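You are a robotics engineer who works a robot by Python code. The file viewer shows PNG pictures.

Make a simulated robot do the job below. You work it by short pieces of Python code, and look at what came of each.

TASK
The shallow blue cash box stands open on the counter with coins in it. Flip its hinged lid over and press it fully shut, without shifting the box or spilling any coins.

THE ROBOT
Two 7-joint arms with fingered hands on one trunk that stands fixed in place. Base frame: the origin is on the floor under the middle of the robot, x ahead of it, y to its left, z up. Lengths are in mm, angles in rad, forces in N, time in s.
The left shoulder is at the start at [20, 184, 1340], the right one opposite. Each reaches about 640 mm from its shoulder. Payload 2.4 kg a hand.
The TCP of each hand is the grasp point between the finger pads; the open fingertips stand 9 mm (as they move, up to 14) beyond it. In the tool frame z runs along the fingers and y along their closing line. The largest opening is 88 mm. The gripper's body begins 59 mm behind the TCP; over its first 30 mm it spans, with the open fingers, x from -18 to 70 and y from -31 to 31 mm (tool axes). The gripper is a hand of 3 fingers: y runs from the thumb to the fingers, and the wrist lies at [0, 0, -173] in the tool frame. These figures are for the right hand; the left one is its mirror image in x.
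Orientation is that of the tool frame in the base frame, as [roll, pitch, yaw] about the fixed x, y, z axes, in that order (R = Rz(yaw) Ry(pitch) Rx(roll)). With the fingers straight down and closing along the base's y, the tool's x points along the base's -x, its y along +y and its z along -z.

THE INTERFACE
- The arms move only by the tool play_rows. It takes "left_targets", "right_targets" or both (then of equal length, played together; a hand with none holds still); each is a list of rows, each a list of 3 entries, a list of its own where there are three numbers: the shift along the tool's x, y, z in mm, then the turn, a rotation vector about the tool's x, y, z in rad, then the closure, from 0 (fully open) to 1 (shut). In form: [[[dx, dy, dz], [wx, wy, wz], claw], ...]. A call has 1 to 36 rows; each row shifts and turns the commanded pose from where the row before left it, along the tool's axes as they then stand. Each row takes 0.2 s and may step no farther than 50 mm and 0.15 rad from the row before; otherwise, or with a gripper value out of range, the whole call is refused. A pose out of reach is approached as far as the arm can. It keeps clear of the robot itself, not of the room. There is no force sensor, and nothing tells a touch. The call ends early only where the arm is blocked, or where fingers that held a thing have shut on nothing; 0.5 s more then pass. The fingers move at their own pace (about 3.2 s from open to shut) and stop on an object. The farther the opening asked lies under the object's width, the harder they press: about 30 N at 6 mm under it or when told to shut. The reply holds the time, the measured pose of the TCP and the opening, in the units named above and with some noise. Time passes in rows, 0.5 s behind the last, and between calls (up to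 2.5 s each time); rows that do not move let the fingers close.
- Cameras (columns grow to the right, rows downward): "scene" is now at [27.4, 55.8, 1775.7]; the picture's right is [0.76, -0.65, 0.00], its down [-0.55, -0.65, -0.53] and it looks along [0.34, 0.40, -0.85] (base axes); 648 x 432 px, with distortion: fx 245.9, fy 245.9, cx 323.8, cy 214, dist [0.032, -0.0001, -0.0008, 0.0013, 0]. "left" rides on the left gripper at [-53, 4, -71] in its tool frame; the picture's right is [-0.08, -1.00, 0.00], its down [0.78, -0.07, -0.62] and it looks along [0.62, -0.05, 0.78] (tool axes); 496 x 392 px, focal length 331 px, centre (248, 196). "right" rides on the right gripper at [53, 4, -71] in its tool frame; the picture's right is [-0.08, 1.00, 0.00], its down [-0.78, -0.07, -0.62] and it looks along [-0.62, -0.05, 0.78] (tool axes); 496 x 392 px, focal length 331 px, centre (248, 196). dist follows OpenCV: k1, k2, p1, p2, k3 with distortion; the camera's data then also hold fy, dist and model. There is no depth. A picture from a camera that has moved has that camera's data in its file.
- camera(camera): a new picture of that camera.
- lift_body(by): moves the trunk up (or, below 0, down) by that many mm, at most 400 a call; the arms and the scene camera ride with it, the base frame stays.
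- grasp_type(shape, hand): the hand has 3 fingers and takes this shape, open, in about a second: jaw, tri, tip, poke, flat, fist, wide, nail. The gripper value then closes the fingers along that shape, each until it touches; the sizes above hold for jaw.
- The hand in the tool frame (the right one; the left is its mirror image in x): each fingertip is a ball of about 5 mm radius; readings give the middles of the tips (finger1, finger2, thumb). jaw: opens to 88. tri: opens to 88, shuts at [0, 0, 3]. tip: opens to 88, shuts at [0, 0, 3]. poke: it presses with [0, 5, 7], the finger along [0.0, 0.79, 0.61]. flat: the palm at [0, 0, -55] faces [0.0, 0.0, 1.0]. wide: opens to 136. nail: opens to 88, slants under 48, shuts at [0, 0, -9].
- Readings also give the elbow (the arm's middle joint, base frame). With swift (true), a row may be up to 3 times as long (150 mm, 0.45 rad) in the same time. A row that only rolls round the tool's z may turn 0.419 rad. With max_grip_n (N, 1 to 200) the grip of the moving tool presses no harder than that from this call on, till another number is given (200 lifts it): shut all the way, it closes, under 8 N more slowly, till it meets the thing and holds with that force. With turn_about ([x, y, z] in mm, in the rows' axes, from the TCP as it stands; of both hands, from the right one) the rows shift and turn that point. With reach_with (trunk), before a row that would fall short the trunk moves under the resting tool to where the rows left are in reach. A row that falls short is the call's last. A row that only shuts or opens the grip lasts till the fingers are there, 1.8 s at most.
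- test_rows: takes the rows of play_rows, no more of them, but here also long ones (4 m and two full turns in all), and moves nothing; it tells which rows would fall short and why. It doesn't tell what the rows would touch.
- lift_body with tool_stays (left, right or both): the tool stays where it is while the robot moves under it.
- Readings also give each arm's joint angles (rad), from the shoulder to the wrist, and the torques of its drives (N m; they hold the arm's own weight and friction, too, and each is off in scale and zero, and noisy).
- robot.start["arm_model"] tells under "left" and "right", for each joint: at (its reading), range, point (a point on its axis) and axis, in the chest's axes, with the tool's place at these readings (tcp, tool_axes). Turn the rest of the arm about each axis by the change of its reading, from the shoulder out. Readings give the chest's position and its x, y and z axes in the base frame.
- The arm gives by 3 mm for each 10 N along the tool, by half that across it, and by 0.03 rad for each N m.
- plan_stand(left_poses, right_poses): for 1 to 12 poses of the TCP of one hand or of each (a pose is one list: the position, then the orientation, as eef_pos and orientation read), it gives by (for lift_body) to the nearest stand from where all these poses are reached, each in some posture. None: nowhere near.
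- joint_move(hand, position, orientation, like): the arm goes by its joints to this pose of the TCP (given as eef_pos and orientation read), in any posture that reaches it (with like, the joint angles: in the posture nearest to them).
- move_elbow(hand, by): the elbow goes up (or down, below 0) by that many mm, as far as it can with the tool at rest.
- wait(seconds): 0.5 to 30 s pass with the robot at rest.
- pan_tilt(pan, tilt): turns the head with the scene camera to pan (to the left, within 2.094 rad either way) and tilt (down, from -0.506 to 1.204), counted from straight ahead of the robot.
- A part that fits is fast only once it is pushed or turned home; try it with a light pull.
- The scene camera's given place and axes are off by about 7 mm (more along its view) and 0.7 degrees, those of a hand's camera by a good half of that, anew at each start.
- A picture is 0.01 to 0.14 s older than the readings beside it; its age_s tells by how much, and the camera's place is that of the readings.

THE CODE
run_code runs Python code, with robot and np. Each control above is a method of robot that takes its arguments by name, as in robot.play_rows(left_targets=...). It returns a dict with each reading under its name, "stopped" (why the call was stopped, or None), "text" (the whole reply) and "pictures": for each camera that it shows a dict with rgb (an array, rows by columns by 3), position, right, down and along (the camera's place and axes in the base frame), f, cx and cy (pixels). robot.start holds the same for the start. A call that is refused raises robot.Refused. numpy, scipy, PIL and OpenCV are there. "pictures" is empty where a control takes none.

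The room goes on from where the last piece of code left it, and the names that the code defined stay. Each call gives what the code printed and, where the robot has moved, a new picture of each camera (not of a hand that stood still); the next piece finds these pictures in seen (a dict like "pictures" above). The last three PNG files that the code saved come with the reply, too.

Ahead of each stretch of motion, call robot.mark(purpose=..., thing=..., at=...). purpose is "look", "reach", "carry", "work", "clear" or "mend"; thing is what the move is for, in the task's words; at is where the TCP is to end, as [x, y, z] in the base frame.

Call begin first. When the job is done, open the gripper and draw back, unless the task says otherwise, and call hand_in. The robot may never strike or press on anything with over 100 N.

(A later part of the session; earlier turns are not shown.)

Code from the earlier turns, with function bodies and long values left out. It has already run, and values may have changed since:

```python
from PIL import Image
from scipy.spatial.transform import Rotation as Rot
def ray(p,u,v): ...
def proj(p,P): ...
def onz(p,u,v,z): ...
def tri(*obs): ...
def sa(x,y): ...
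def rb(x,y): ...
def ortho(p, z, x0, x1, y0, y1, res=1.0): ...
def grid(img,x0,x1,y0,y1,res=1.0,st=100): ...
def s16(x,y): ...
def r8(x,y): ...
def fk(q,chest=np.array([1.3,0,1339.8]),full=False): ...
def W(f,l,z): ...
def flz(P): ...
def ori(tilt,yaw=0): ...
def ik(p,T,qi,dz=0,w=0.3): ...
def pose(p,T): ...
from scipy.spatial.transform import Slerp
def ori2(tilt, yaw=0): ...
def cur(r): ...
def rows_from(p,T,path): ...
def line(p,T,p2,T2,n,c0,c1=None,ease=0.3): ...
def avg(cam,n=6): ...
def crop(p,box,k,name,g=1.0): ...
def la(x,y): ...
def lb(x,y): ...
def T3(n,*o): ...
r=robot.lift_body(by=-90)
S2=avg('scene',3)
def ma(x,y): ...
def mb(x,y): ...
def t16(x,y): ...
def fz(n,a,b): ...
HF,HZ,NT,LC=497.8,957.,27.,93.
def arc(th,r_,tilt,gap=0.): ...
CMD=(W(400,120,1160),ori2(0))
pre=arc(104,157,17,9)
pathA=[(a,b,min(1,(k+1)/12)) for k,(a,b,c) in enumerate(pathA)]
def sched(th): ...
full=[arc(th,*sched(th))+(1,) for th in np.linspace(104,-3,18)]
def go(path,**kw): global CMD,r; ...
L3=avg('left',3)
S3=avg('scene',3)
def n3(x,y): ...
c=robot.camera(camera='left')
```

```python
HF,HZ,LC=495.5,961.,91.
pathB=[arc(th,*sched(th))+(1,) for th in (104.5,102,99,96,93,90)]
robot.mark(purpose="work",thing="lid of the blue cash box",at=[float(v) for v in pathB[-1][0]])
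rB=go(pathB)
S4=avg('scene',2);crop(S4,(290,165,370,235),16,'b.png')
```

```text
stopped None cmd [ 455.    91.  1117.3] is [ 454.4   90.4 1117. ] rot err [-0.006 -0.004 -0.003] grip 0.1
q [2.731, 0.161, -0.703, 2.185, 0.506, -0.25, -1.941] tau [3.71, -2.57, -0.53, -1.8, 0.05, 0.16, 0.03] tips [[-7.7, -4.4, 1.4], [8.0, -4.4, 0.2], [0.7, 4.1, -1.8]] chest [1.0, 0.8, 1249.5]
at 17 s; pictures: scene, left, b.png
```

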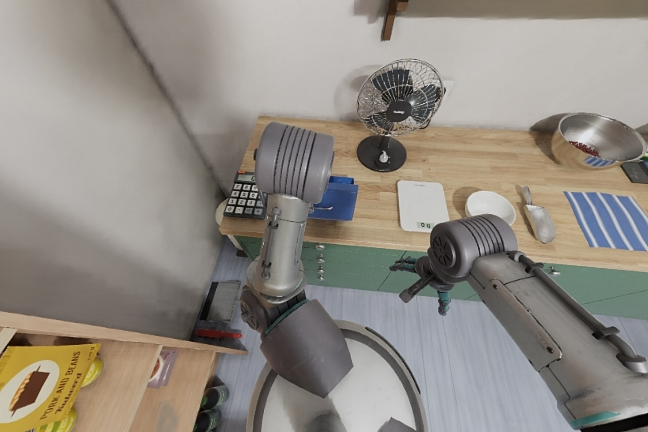

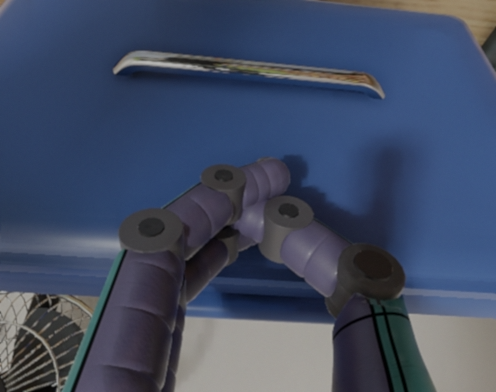

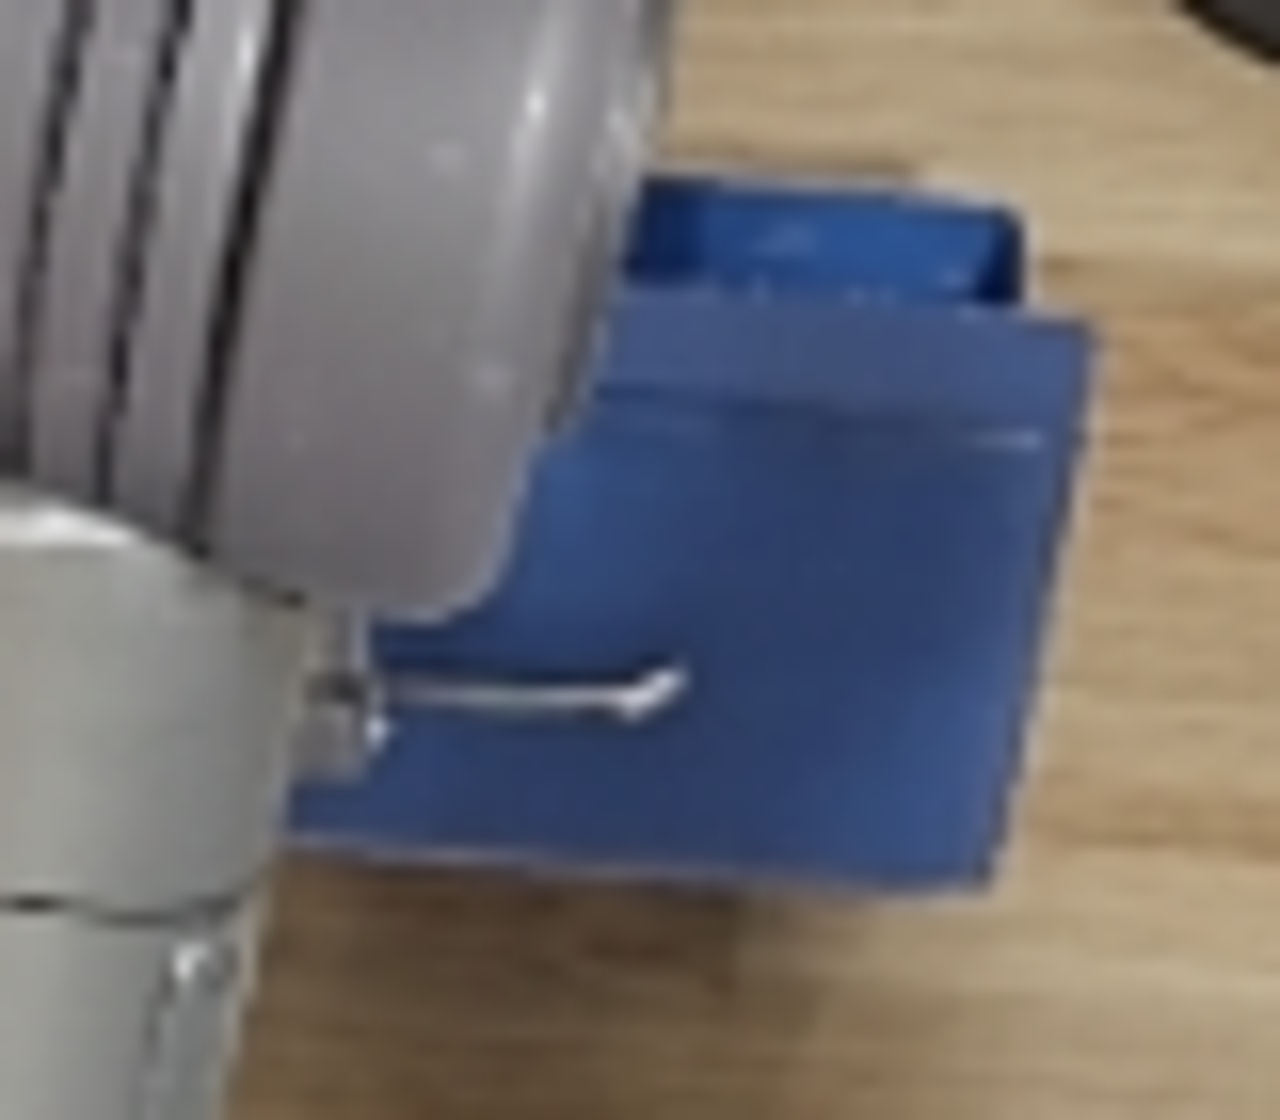

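```python
L4=seen['left']
n=20
ths=[90-83*(t-0.4*np.sin(2*np.pi*t)/(2*np.pi)) for t in np.arange(1,n+1)/n]
pathC=[arc(th,*sched(th))+(1,) for th in ths]
robot.mark(purpose="work",thing="lid of the blue cash box",at=[float(v) for v in pathC[-1][0]])
rC=go(pathC)
S5=avg('scene',2);L5=avg('left',3);crop(S5,(290,160,370,230),16,'b.png');crop(L5,(0,0,496,392),3,'a.png',0.8)
```

```text
stopped None cmd [ 631.9   91.  1015.1] is [ 632.6   89.  1015.2] rot err [-0.004  0.003 -0.002] grip 0.1
q [1.904, 0.536, -0.52, 1.023, 0.564, -0.503, -1.831] tau [6.09, -1.79, -0.85, -1.92, 0.04, 0.13, 0.02] tips [[-8.1, 2.6, 3.0], [7.9, 1.1, 4.4], [0.1, -6.5, 2.7]] chest [1.1, 0.7, 1249.7]
at 22 s; pictures: scene, left, b.png, a.png
```

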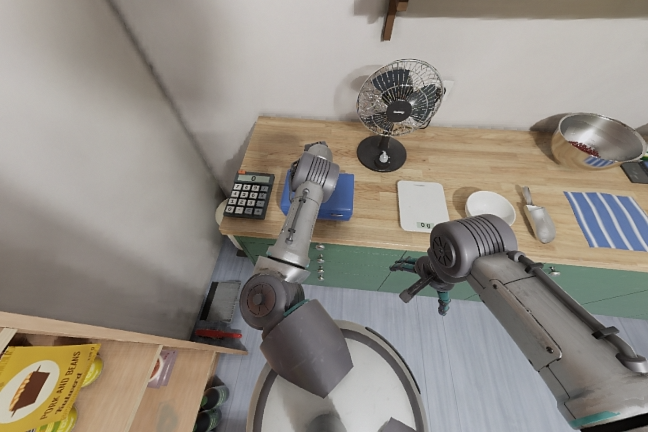

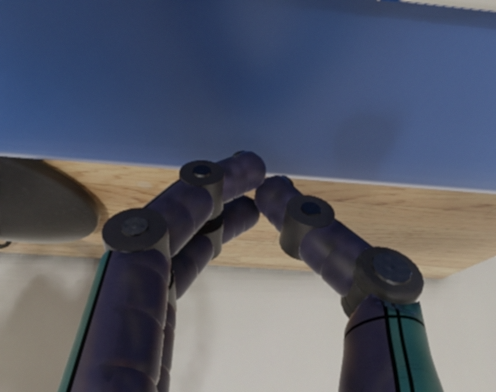

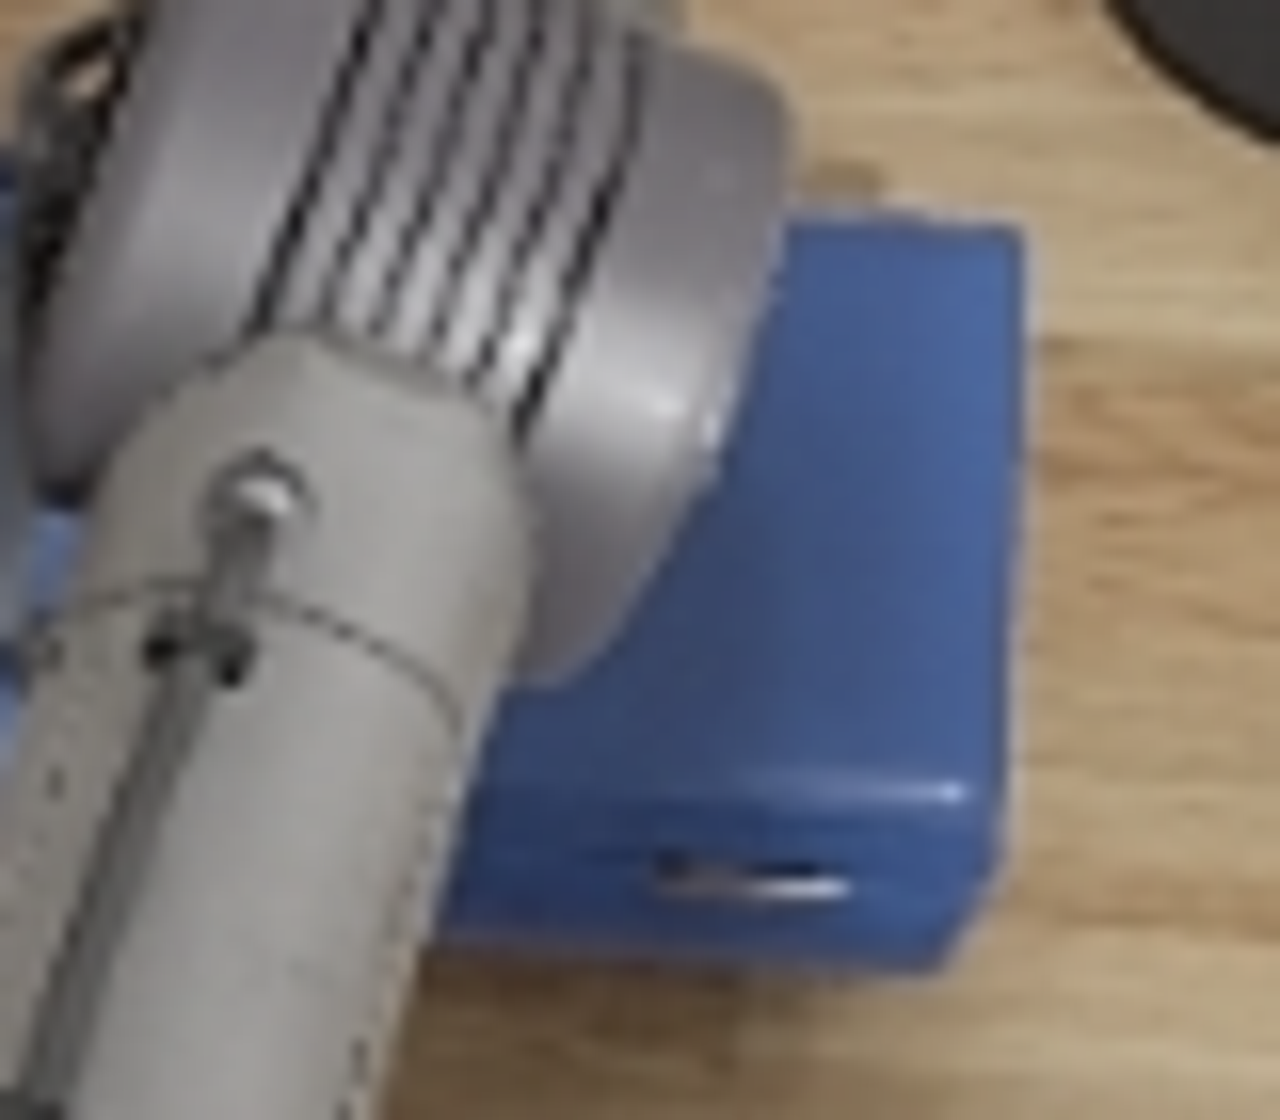

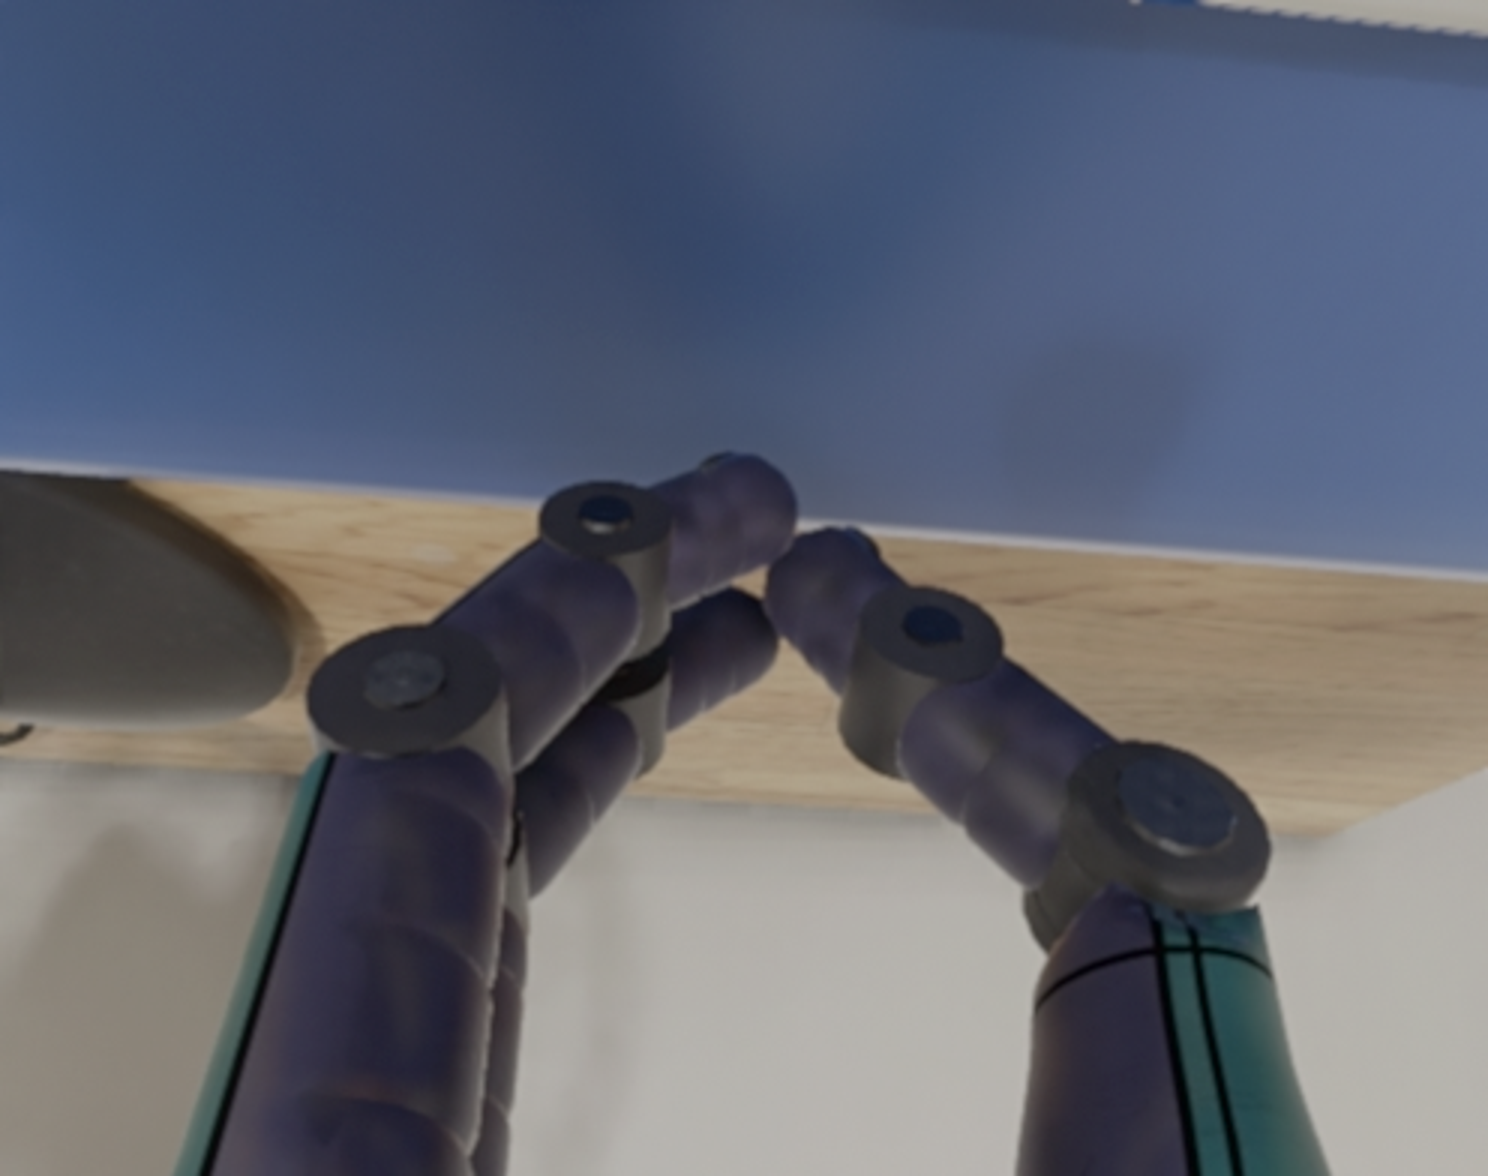

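```python
def edge_pts(p,cols,v0,v1):
    a=p['rgb'].astype(float);b=a[...,2]-a[...,0];out=[]
    for u in cols:
        c=b[v0:v1,u-2:u+3].mean(1);i=np.argmax(c<0)
        out.append((u,v0+i-1+c[i-1]/(c[i-1]-c[i])))
    return out
print(flz(L5['position']))
for u,v in edge_pts(L5,[80,150,330,400,480],120,230):
    print(u,round(v,1),[flz(onz(L5,u,v,z)).round(1)[0] for z in (980,985,990,995)])
def u16(x,y): return (S5,290+x/16-0.5,160+y/16-0.5)
print('rim corner before',flz(onz(*u16(1026,288),961)).round())
for z in (980,985,990,995): print(z,flz(onz(*u16(1028,226),z)).round())
print('hinge',flz(onz(*u16(800,880),961)).round(),'base',flz(onz(*u16(935,975),910)).round())
def force(r,r0):
    q=np.array(r['left_joint angles']);p,T,pts,axs=fk(q,np.array(r['chest position']),True)
    J=np.cross(axs,p-pts)/1000
    d=np.array(r['left_joint torques'])-np.array(r0['left_joint torques'])
    return flz(np.linalg.lstsq(J,d,rcond=None)[0]).round(1)
```

```text
[ 555.786   85.843 1060.   ]
80 160.8 [np.float64(681.1), np.float64(673.3), np.float64(665.4), np.float64(657.6)]
150 165.8 [np.float64(681.0), np.float64(673.2), np.float64(665.3), np.float64(657.5)]
330 179.2 [np.float64(681.0), np.float64(673.2), np.float64(665.4), np.float64(657.6)]
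400 184.9 [np.float64(681.4), np.float64(673.6), np.float64(665.7), np.float64(657.9)]
480 191.3 [np.float64(681.9), np.float64(674.0), np.float64(666.1), np.float64(658.2)]
rim corner before [677. -43. 961.]
980 [680. -42. 980.]
985 [675. -41. 985.]
990 [671. -41. 990.]
995 [666. -40. 995.]
hinge [507.   2. 961.] base [516. -31. 910.]
at 22 s; pictures: none, as the robot has not moved
```

```python
Tp=ori2(23)
pathD=[(W(f,91,z),Tp,1) for f,z in ((636,1012),(640,1008),(641.5,1004),(642.3,1001),(643,998),(643.5,995.5),(644,993))]
robot.mark(purpose="work",thing="lid of the blue cash box",at=[float(v) for v in pathD[-1][0]])
rD=go(pathD);print(force(rD,rC))
def edge(p):
    e=edge_pts(p,[40,80,440,480],120,300)
    out=[]
    for u,v in e:
        o,d=ray(p,u,v);o=flz(o);d=flz(d);out.append(round(o[2]+d[2]*(665.3-o[0])/d[0],1))
    print('edge z',out,[round(v,1) for u,v in e])
L6=avg('left',2);edge(L5);edge(L6)
S6=avg('scene',2);crop(S6,(290,160,370,230),16,'b.png');crop(L6,(0,0,496,392),3,'a.png',0.8)
```

```text
stopped None cmd [644.  91. 993.] is [ 643.8   86.2 1000.2] rot err [-0.006  0.008 -0.001] grip 0.1
q [1.754, 0.567, -0.483, 0.822, 0.571, -0.571, -1.777] tau [0.91, 1.53, -0.82, 2.31, -0.42, -0.83, 0.0] tips [[-7.1, -7.1, -2.6], [8.5, -4.5, 1.0], [-0.1, 5.3, -1.9]] chest [0.7, -1.7, 1248.9]
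[ -3.7   4.8 -10.5]
edge z [np.float64(990.8), np.float64(990.1), np.float64(990.4), np.float64(990.5)] [np.float64(159.4), np.float64(160.8), np.float64(188.1), np.float64(191.3)]
edge z [np.float64(989.8), np.float64(988.9), np.float64(989.2), np.float64(989.2)] [np.float64(182.3), np.float64(182.9), np.float64(208.8), np.float64(211.7)]
at 25 s; pictures: scene, left, b.png, a.png
```

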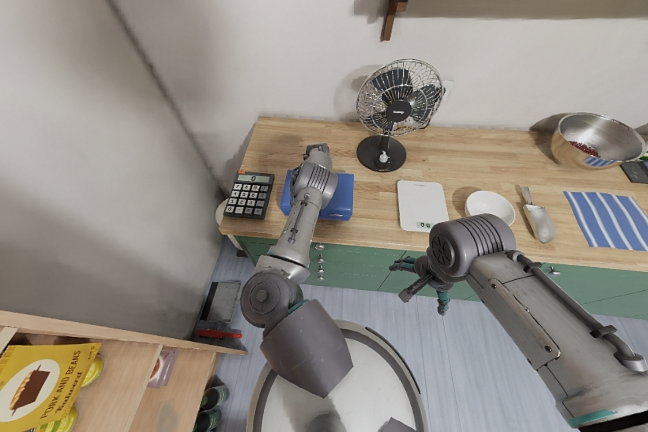

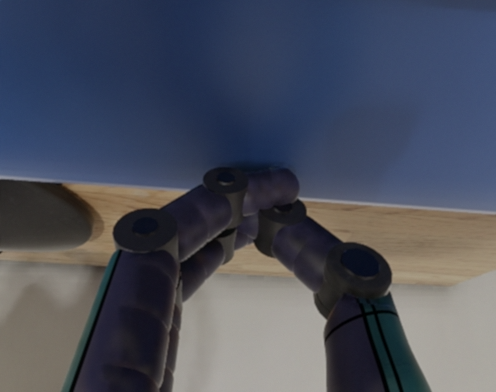

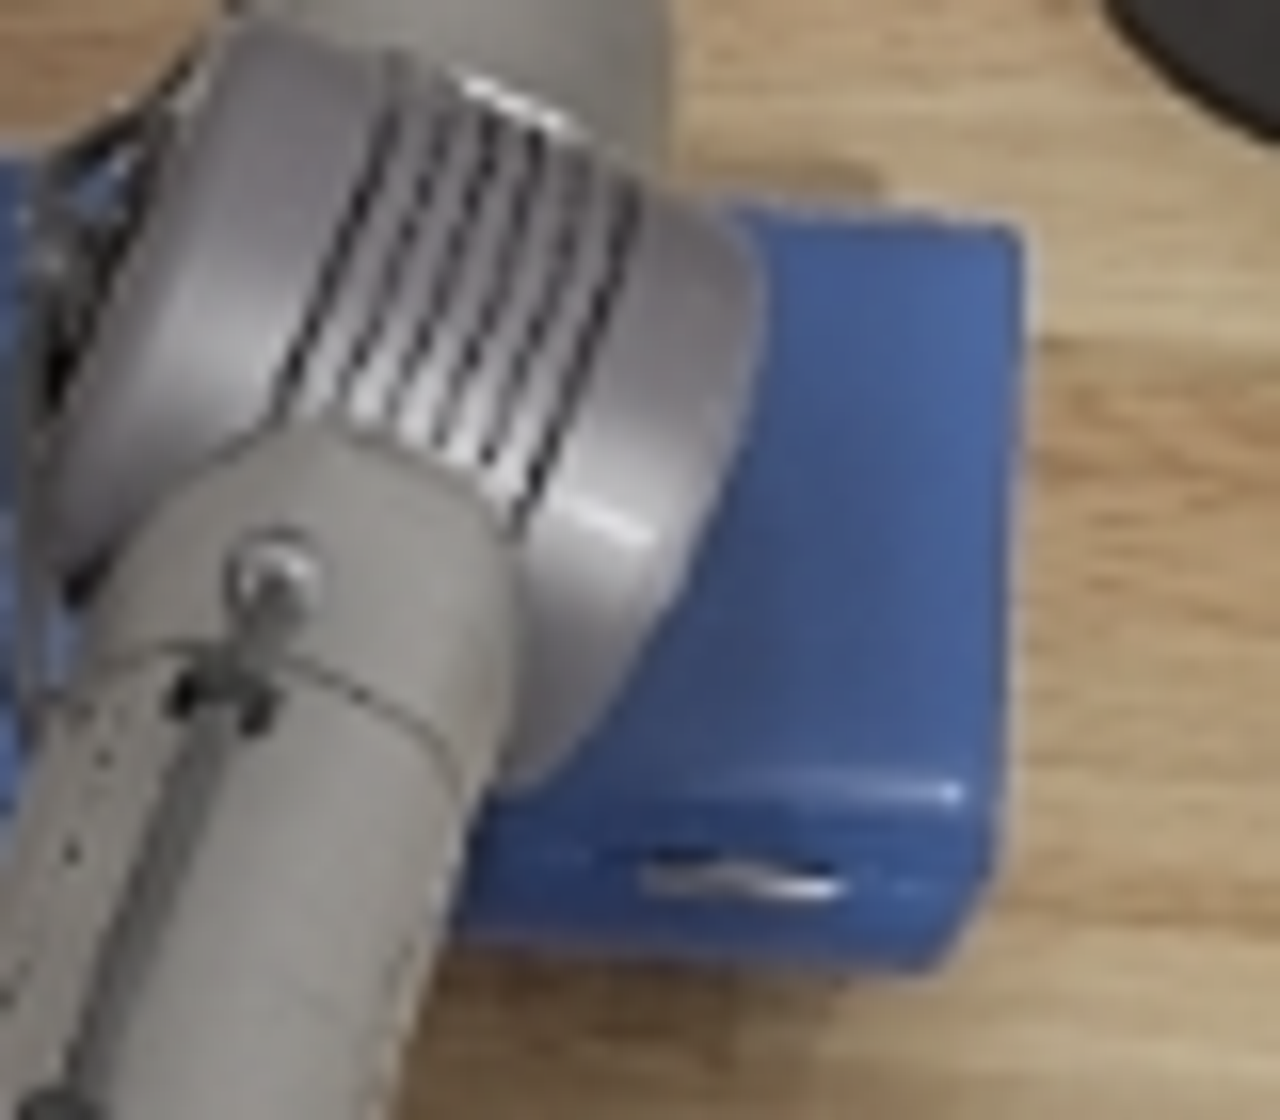

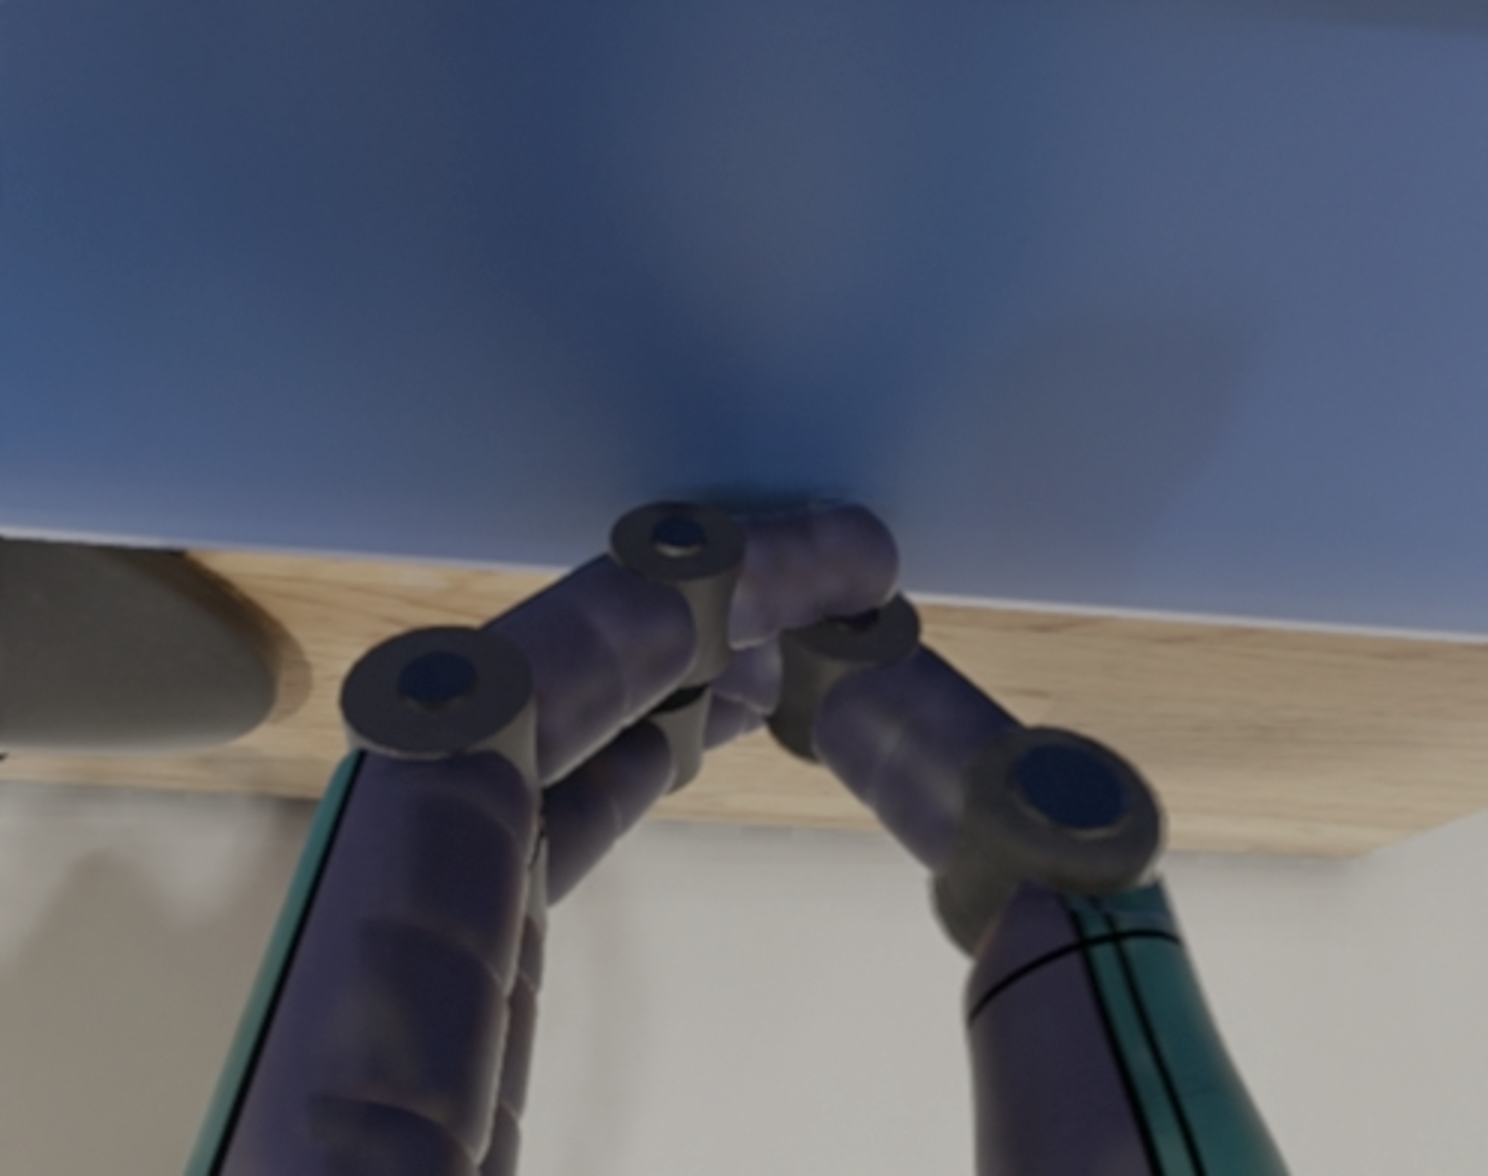

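```python
pathE=[(W(f,l,z),Tp,1) for f,l,z in ((644.4,90.5,990.5),(644.8,90,988),(645.2,90,985.5))]
robot.mark(purpose="work",thing="lid of the blue cash box",at=[float(v) for v in pathE[-1][0]])
rE=go(pathE);print(force(rE,rC))
L7=avg('left',2);edge(L7)
S7=avg('scene',2);crop(S7,(290,160,370,230),16,'b.png')
```

```text
stopped None cmd [645.2  90.  985.5] is [645.6  85.4 997.4] rot err [-0.004  0.008 -0.002] grip 0.1
q [1.723, 0.569, -0.476, 0.778, 0.571, -0.583, -1.759] tau [-2.97, 2.34, -0.69, 4.48, -0.53, -1.07, 0.0] tips [[-7.8, -8.1, -4.9], [8.5, -4.5, 1.0], [0.4, 6.1, -1.9]] chest [-0.1, -2.9, 1249.9]
[ -1.    5.9 -21.2]
edge z [np.float64(989.0), np.float64(988.2), np.float64(988.3), np.float64(988.3)] [np.float64(187.0), np.float64(187.6), np.float64(213.0), np.float64(216.0)]
at 26 s; pictures: scene, b.png
```

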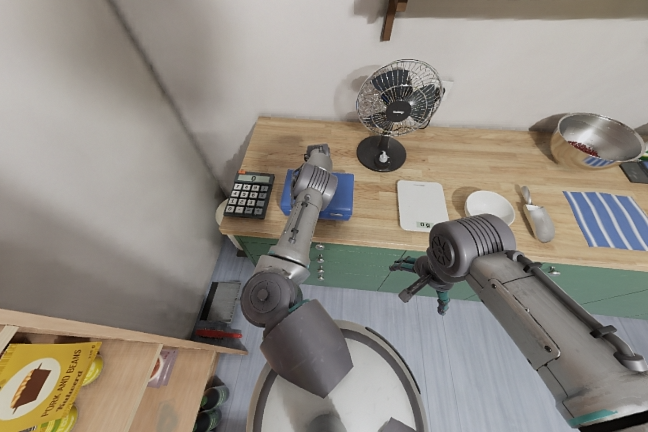

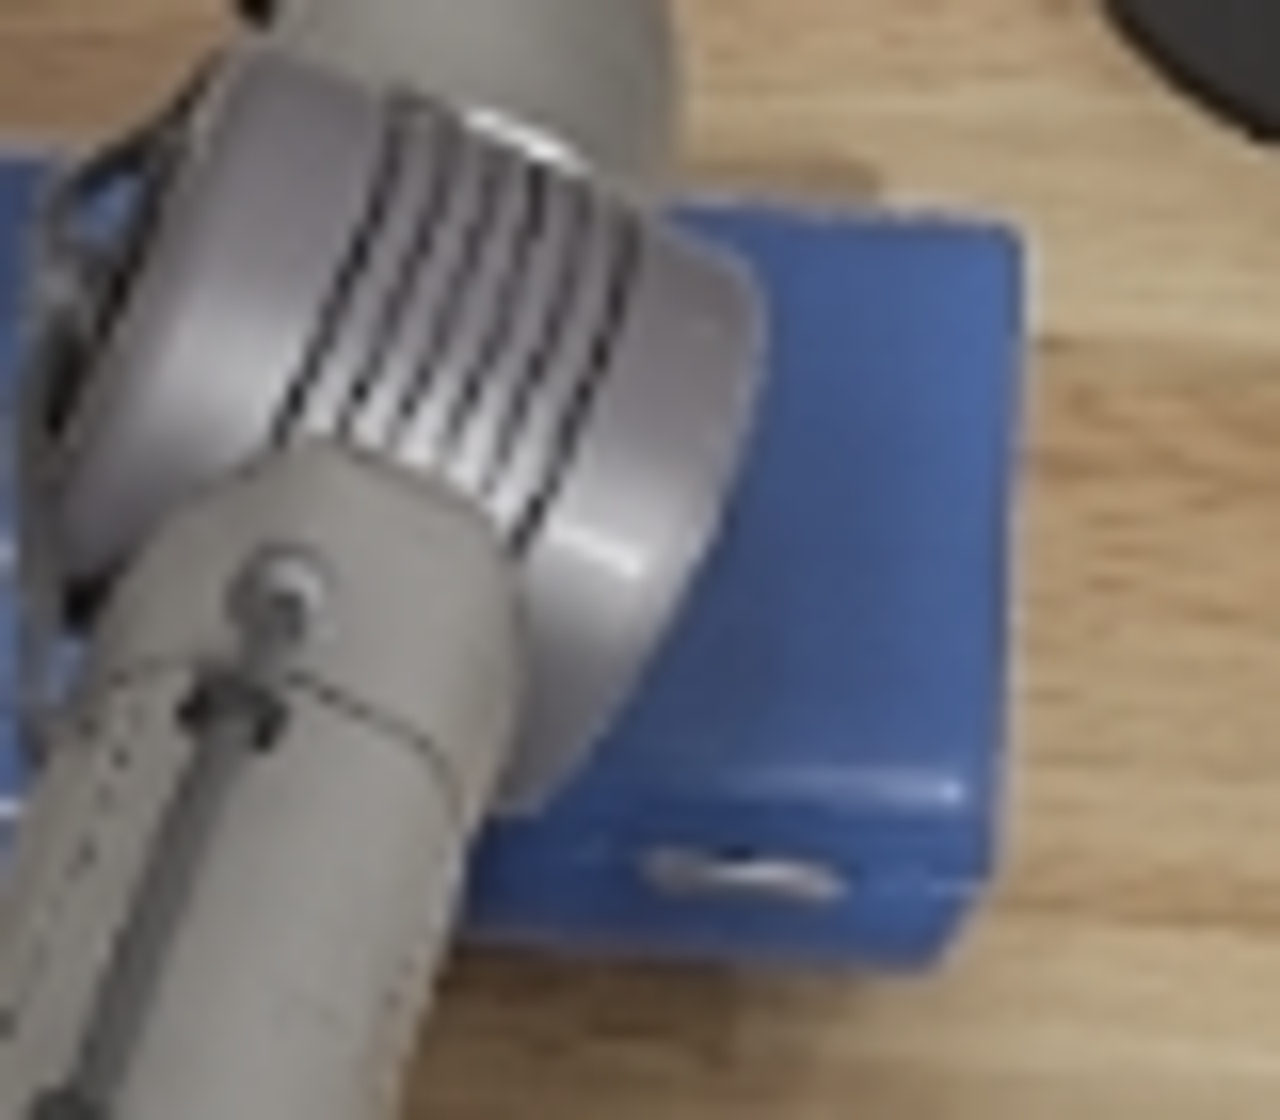

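```python
up=[(W(f,90,z),Tp,1) for f,z in ((644.3,993),(643,1004),(640,1018))]
P0,P1,P2=W(640,90,1018),W(625,80,1085),W(495,-135,1065)
Te=ori2(12,63);sl=Slerp([0,1],Rot.from_matrix([Tp,Te]));n=14
pathF=list(up)
for k in range(1,n+1):
    t=k/n;u=min(1,t+0.5*t*t*(1-t))
    pathF.append(((1-u)**2*P0+2*u*(1-u)*P1+u*u*P2,sl(min(1,t-0.4*np.sin(2*np.pi*t)/(2*np.pi))).as_matrix(),max(0,1-k/12)))
tx=robot.test_rows(left_targets=rows_from(*CMD,pathF))['text'];print(tx)
if 'every row is in reach' in tx:
    robot.mark(purpose="clear",thing="lid of the blue cash box",at=[float(v) for v in P2])
    rF=go(pathF)
    S8=avg('scene',3);L8=avg('left',3);crop(S8,(255,150,385,250),10,'b.png');crop(L8,(0,0,496,392),3,'a.png',0.7)
```

```text
every row is in reach
left fingertips at the last pose, as now bent (base frame): [[441.0, 243.0, 1069.0], [440.0, 260.0, 1067.0], [452.0, 255.0, 1069.0]]
stopped None cmd [ 495. -135. 1065.] is [ 495.1 -136.2 1065.7] rot err [0.002 0.002 0.002] grip 48.9
q [1.815, -0.234, -0.831, 0.871, 0.698, -1.232, -0.052] tau [7.49, 0.74, -1.56, -1.13, 0.0, 0.06, -0.04] tips [[-7.9, 28.4, 4.3], [8.3, 29.7, 3.1], [-0.5, -29.7, 3.7]] chest [-0.6, 0.1, 1250.4]
at 30 s; pictures: scene, left, b.png, a.png
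```

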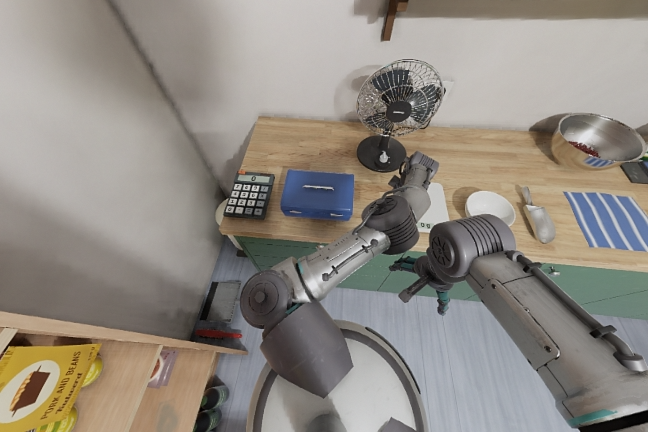

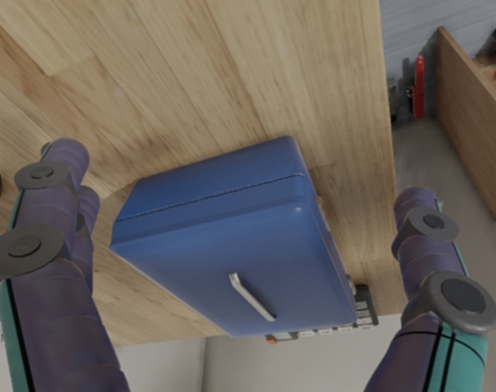

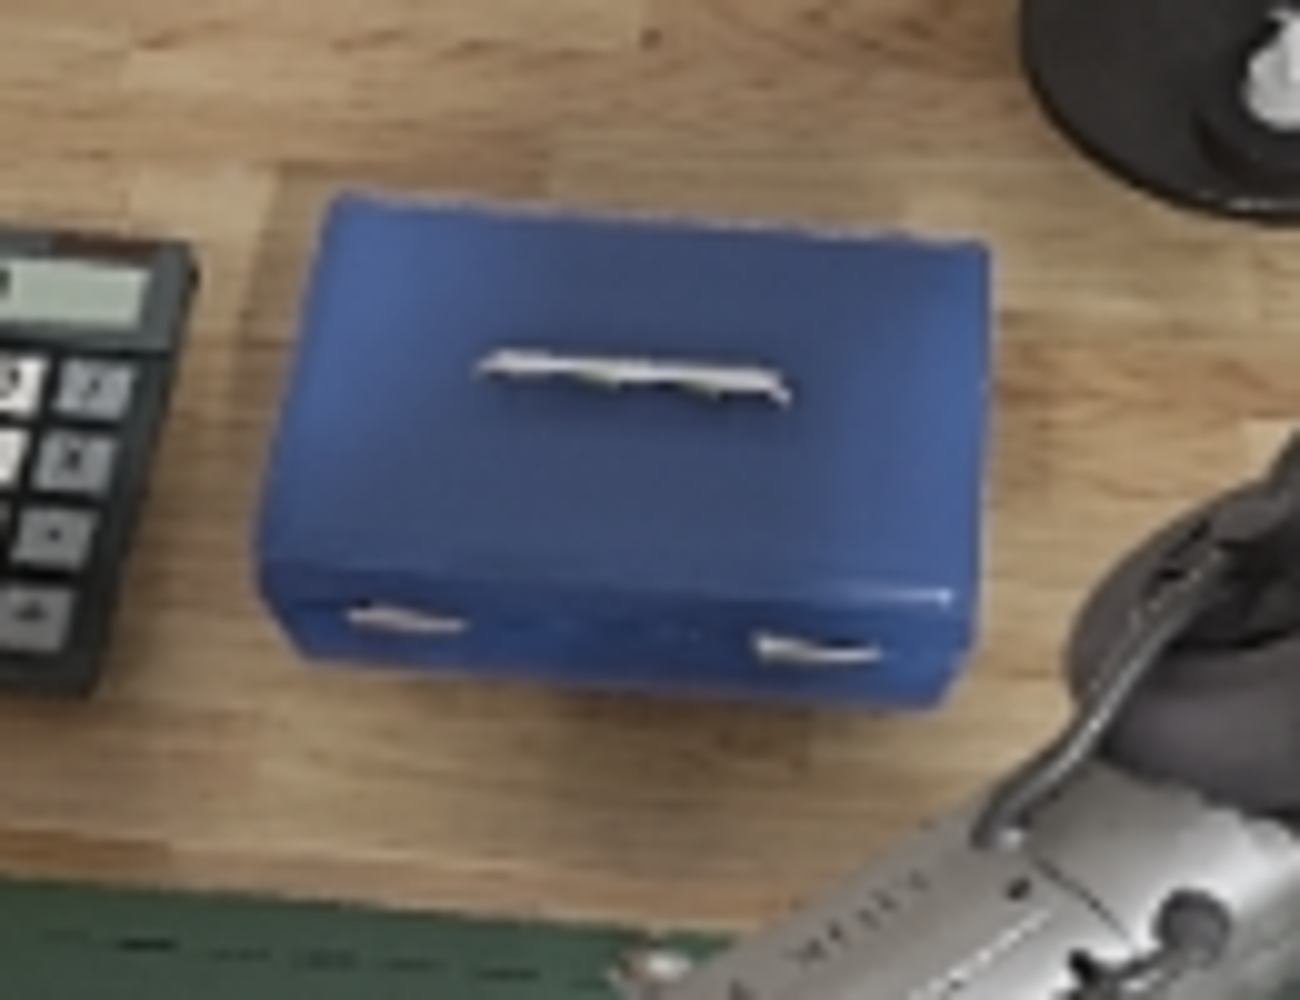

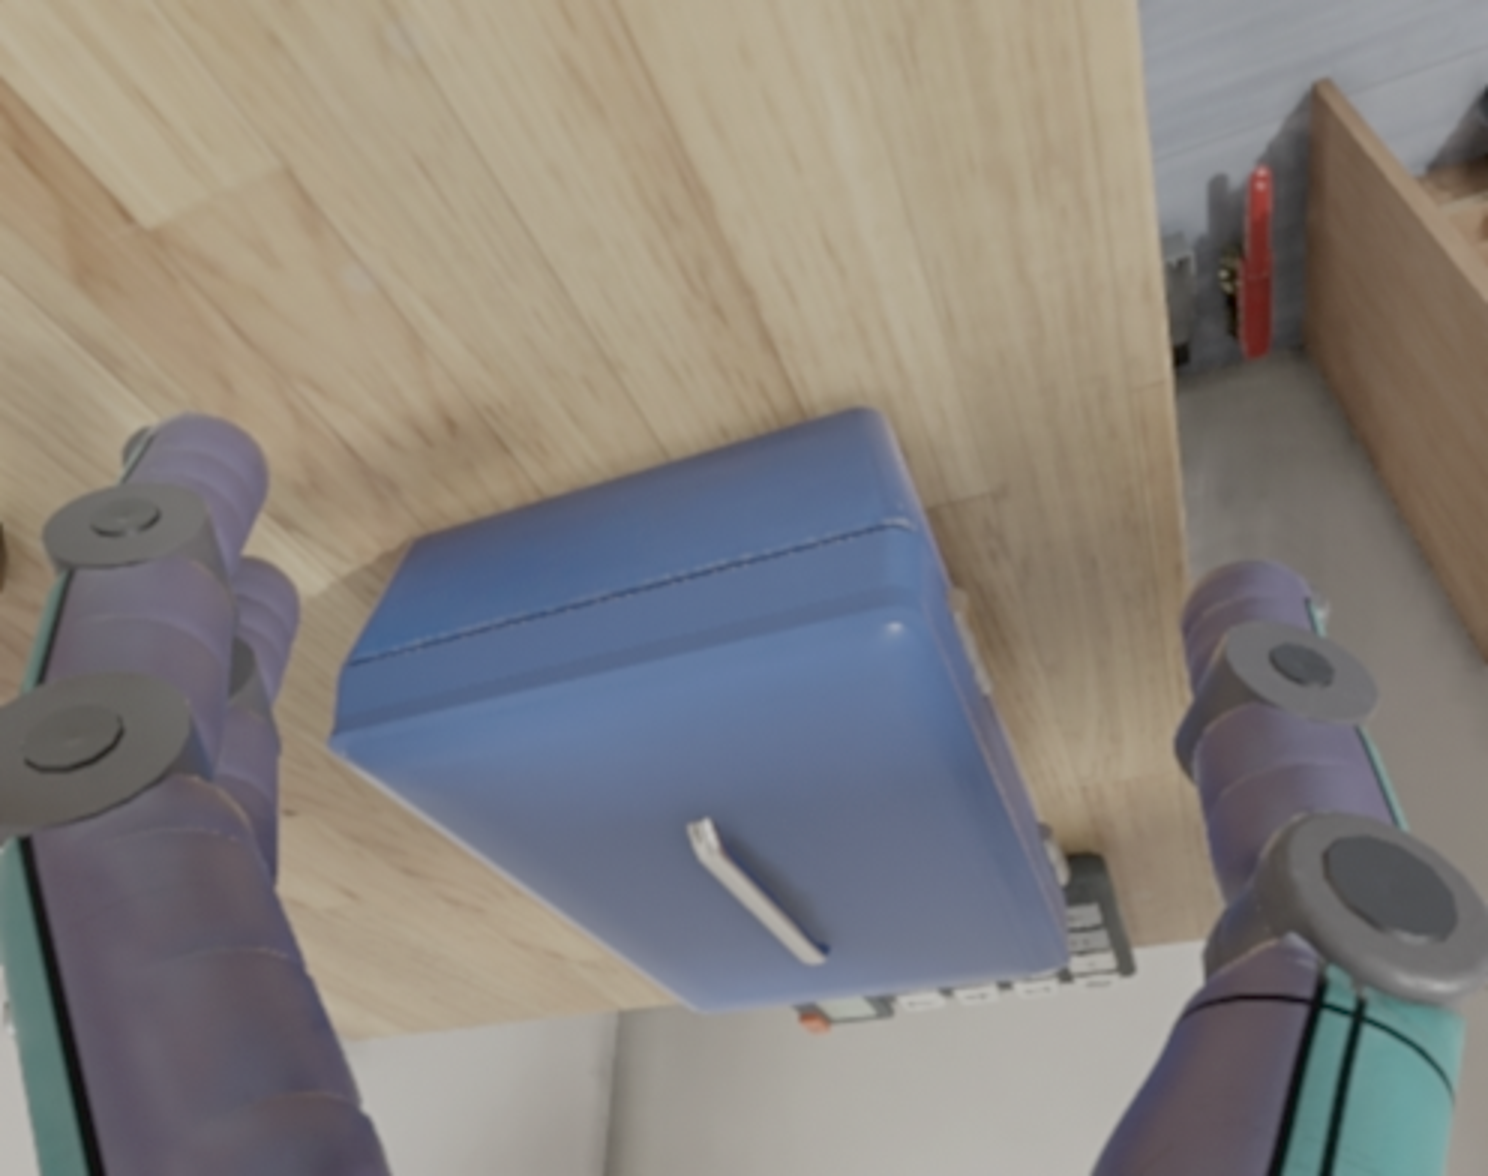

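```python
S9=avg('scene',3);L9=avg('left',3)
ims=[Image.fromarray(p['rgb']).crop((225,158,265,198)).resize((400,400),Image.BICUBIC) for p in (S2,S3,S4,S5,S7,S9)]
o=Image.new('RGB',(1200,800))
for i,m in enumerate(ims):o.paste(m,(400*(i%3),400*(i//3)))
o.save('a.png')
crop(L9,(245,315,315,360),16,'b.png');crop(L9,(100,125,330,265),6,'c.png',0.7)
```

```text
at 30 s; pictures: a.png, b.png, c.png
```

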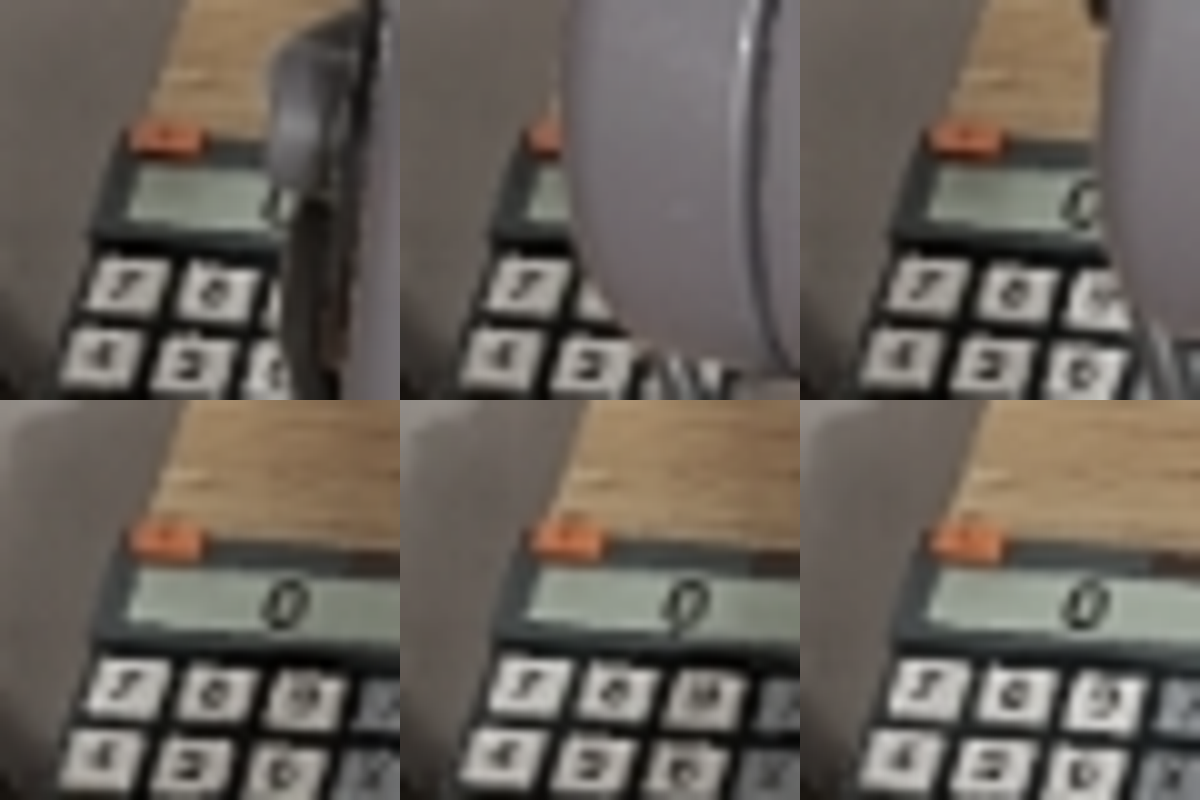

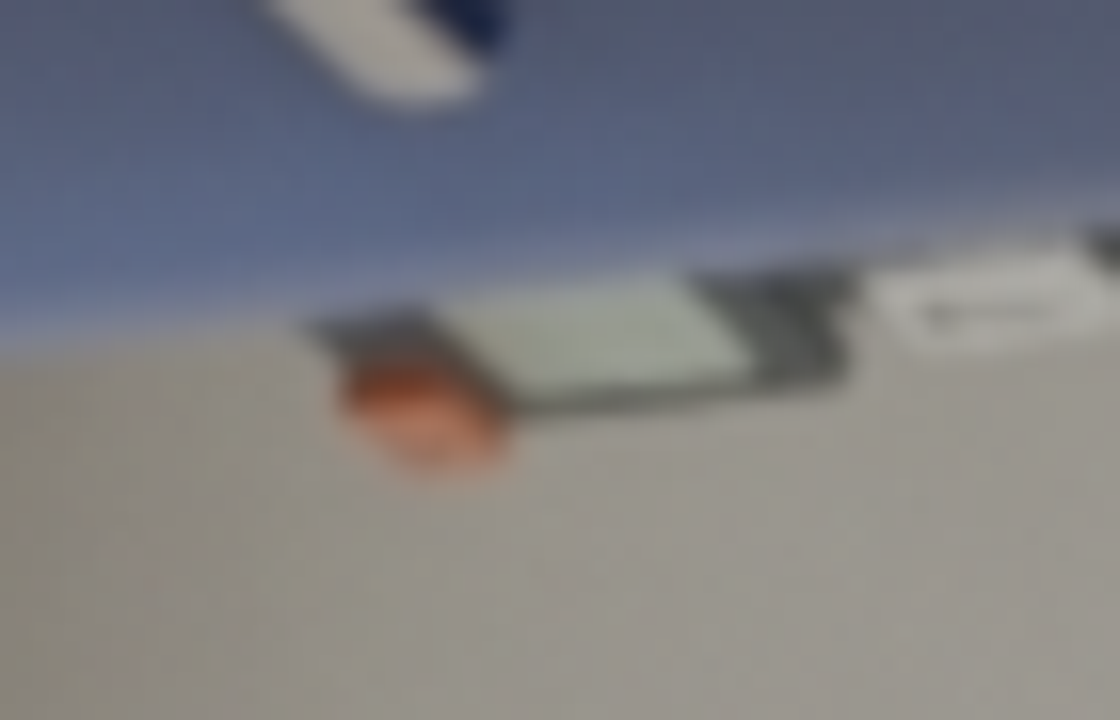

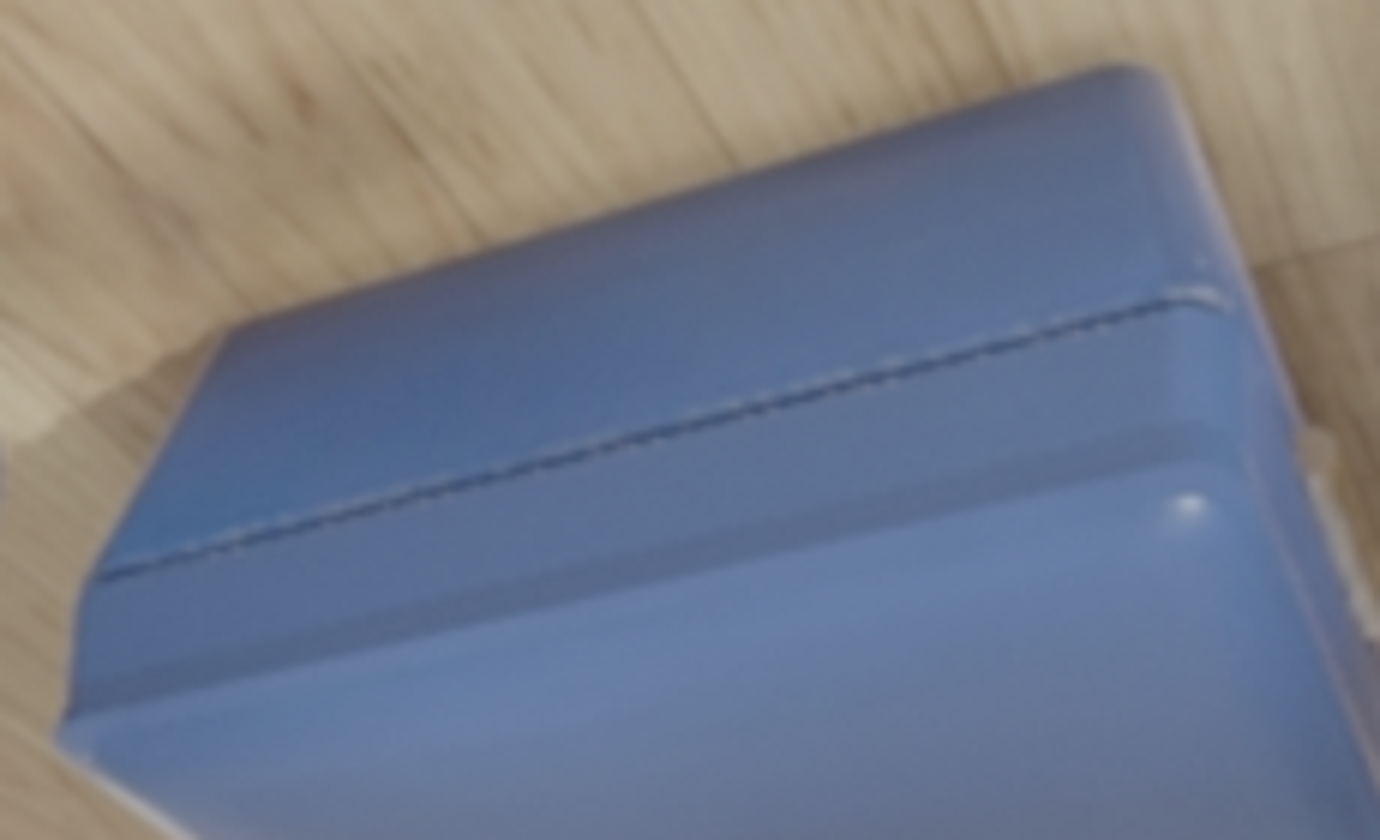

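Request:
hand_in()

```text
Handed in.
```

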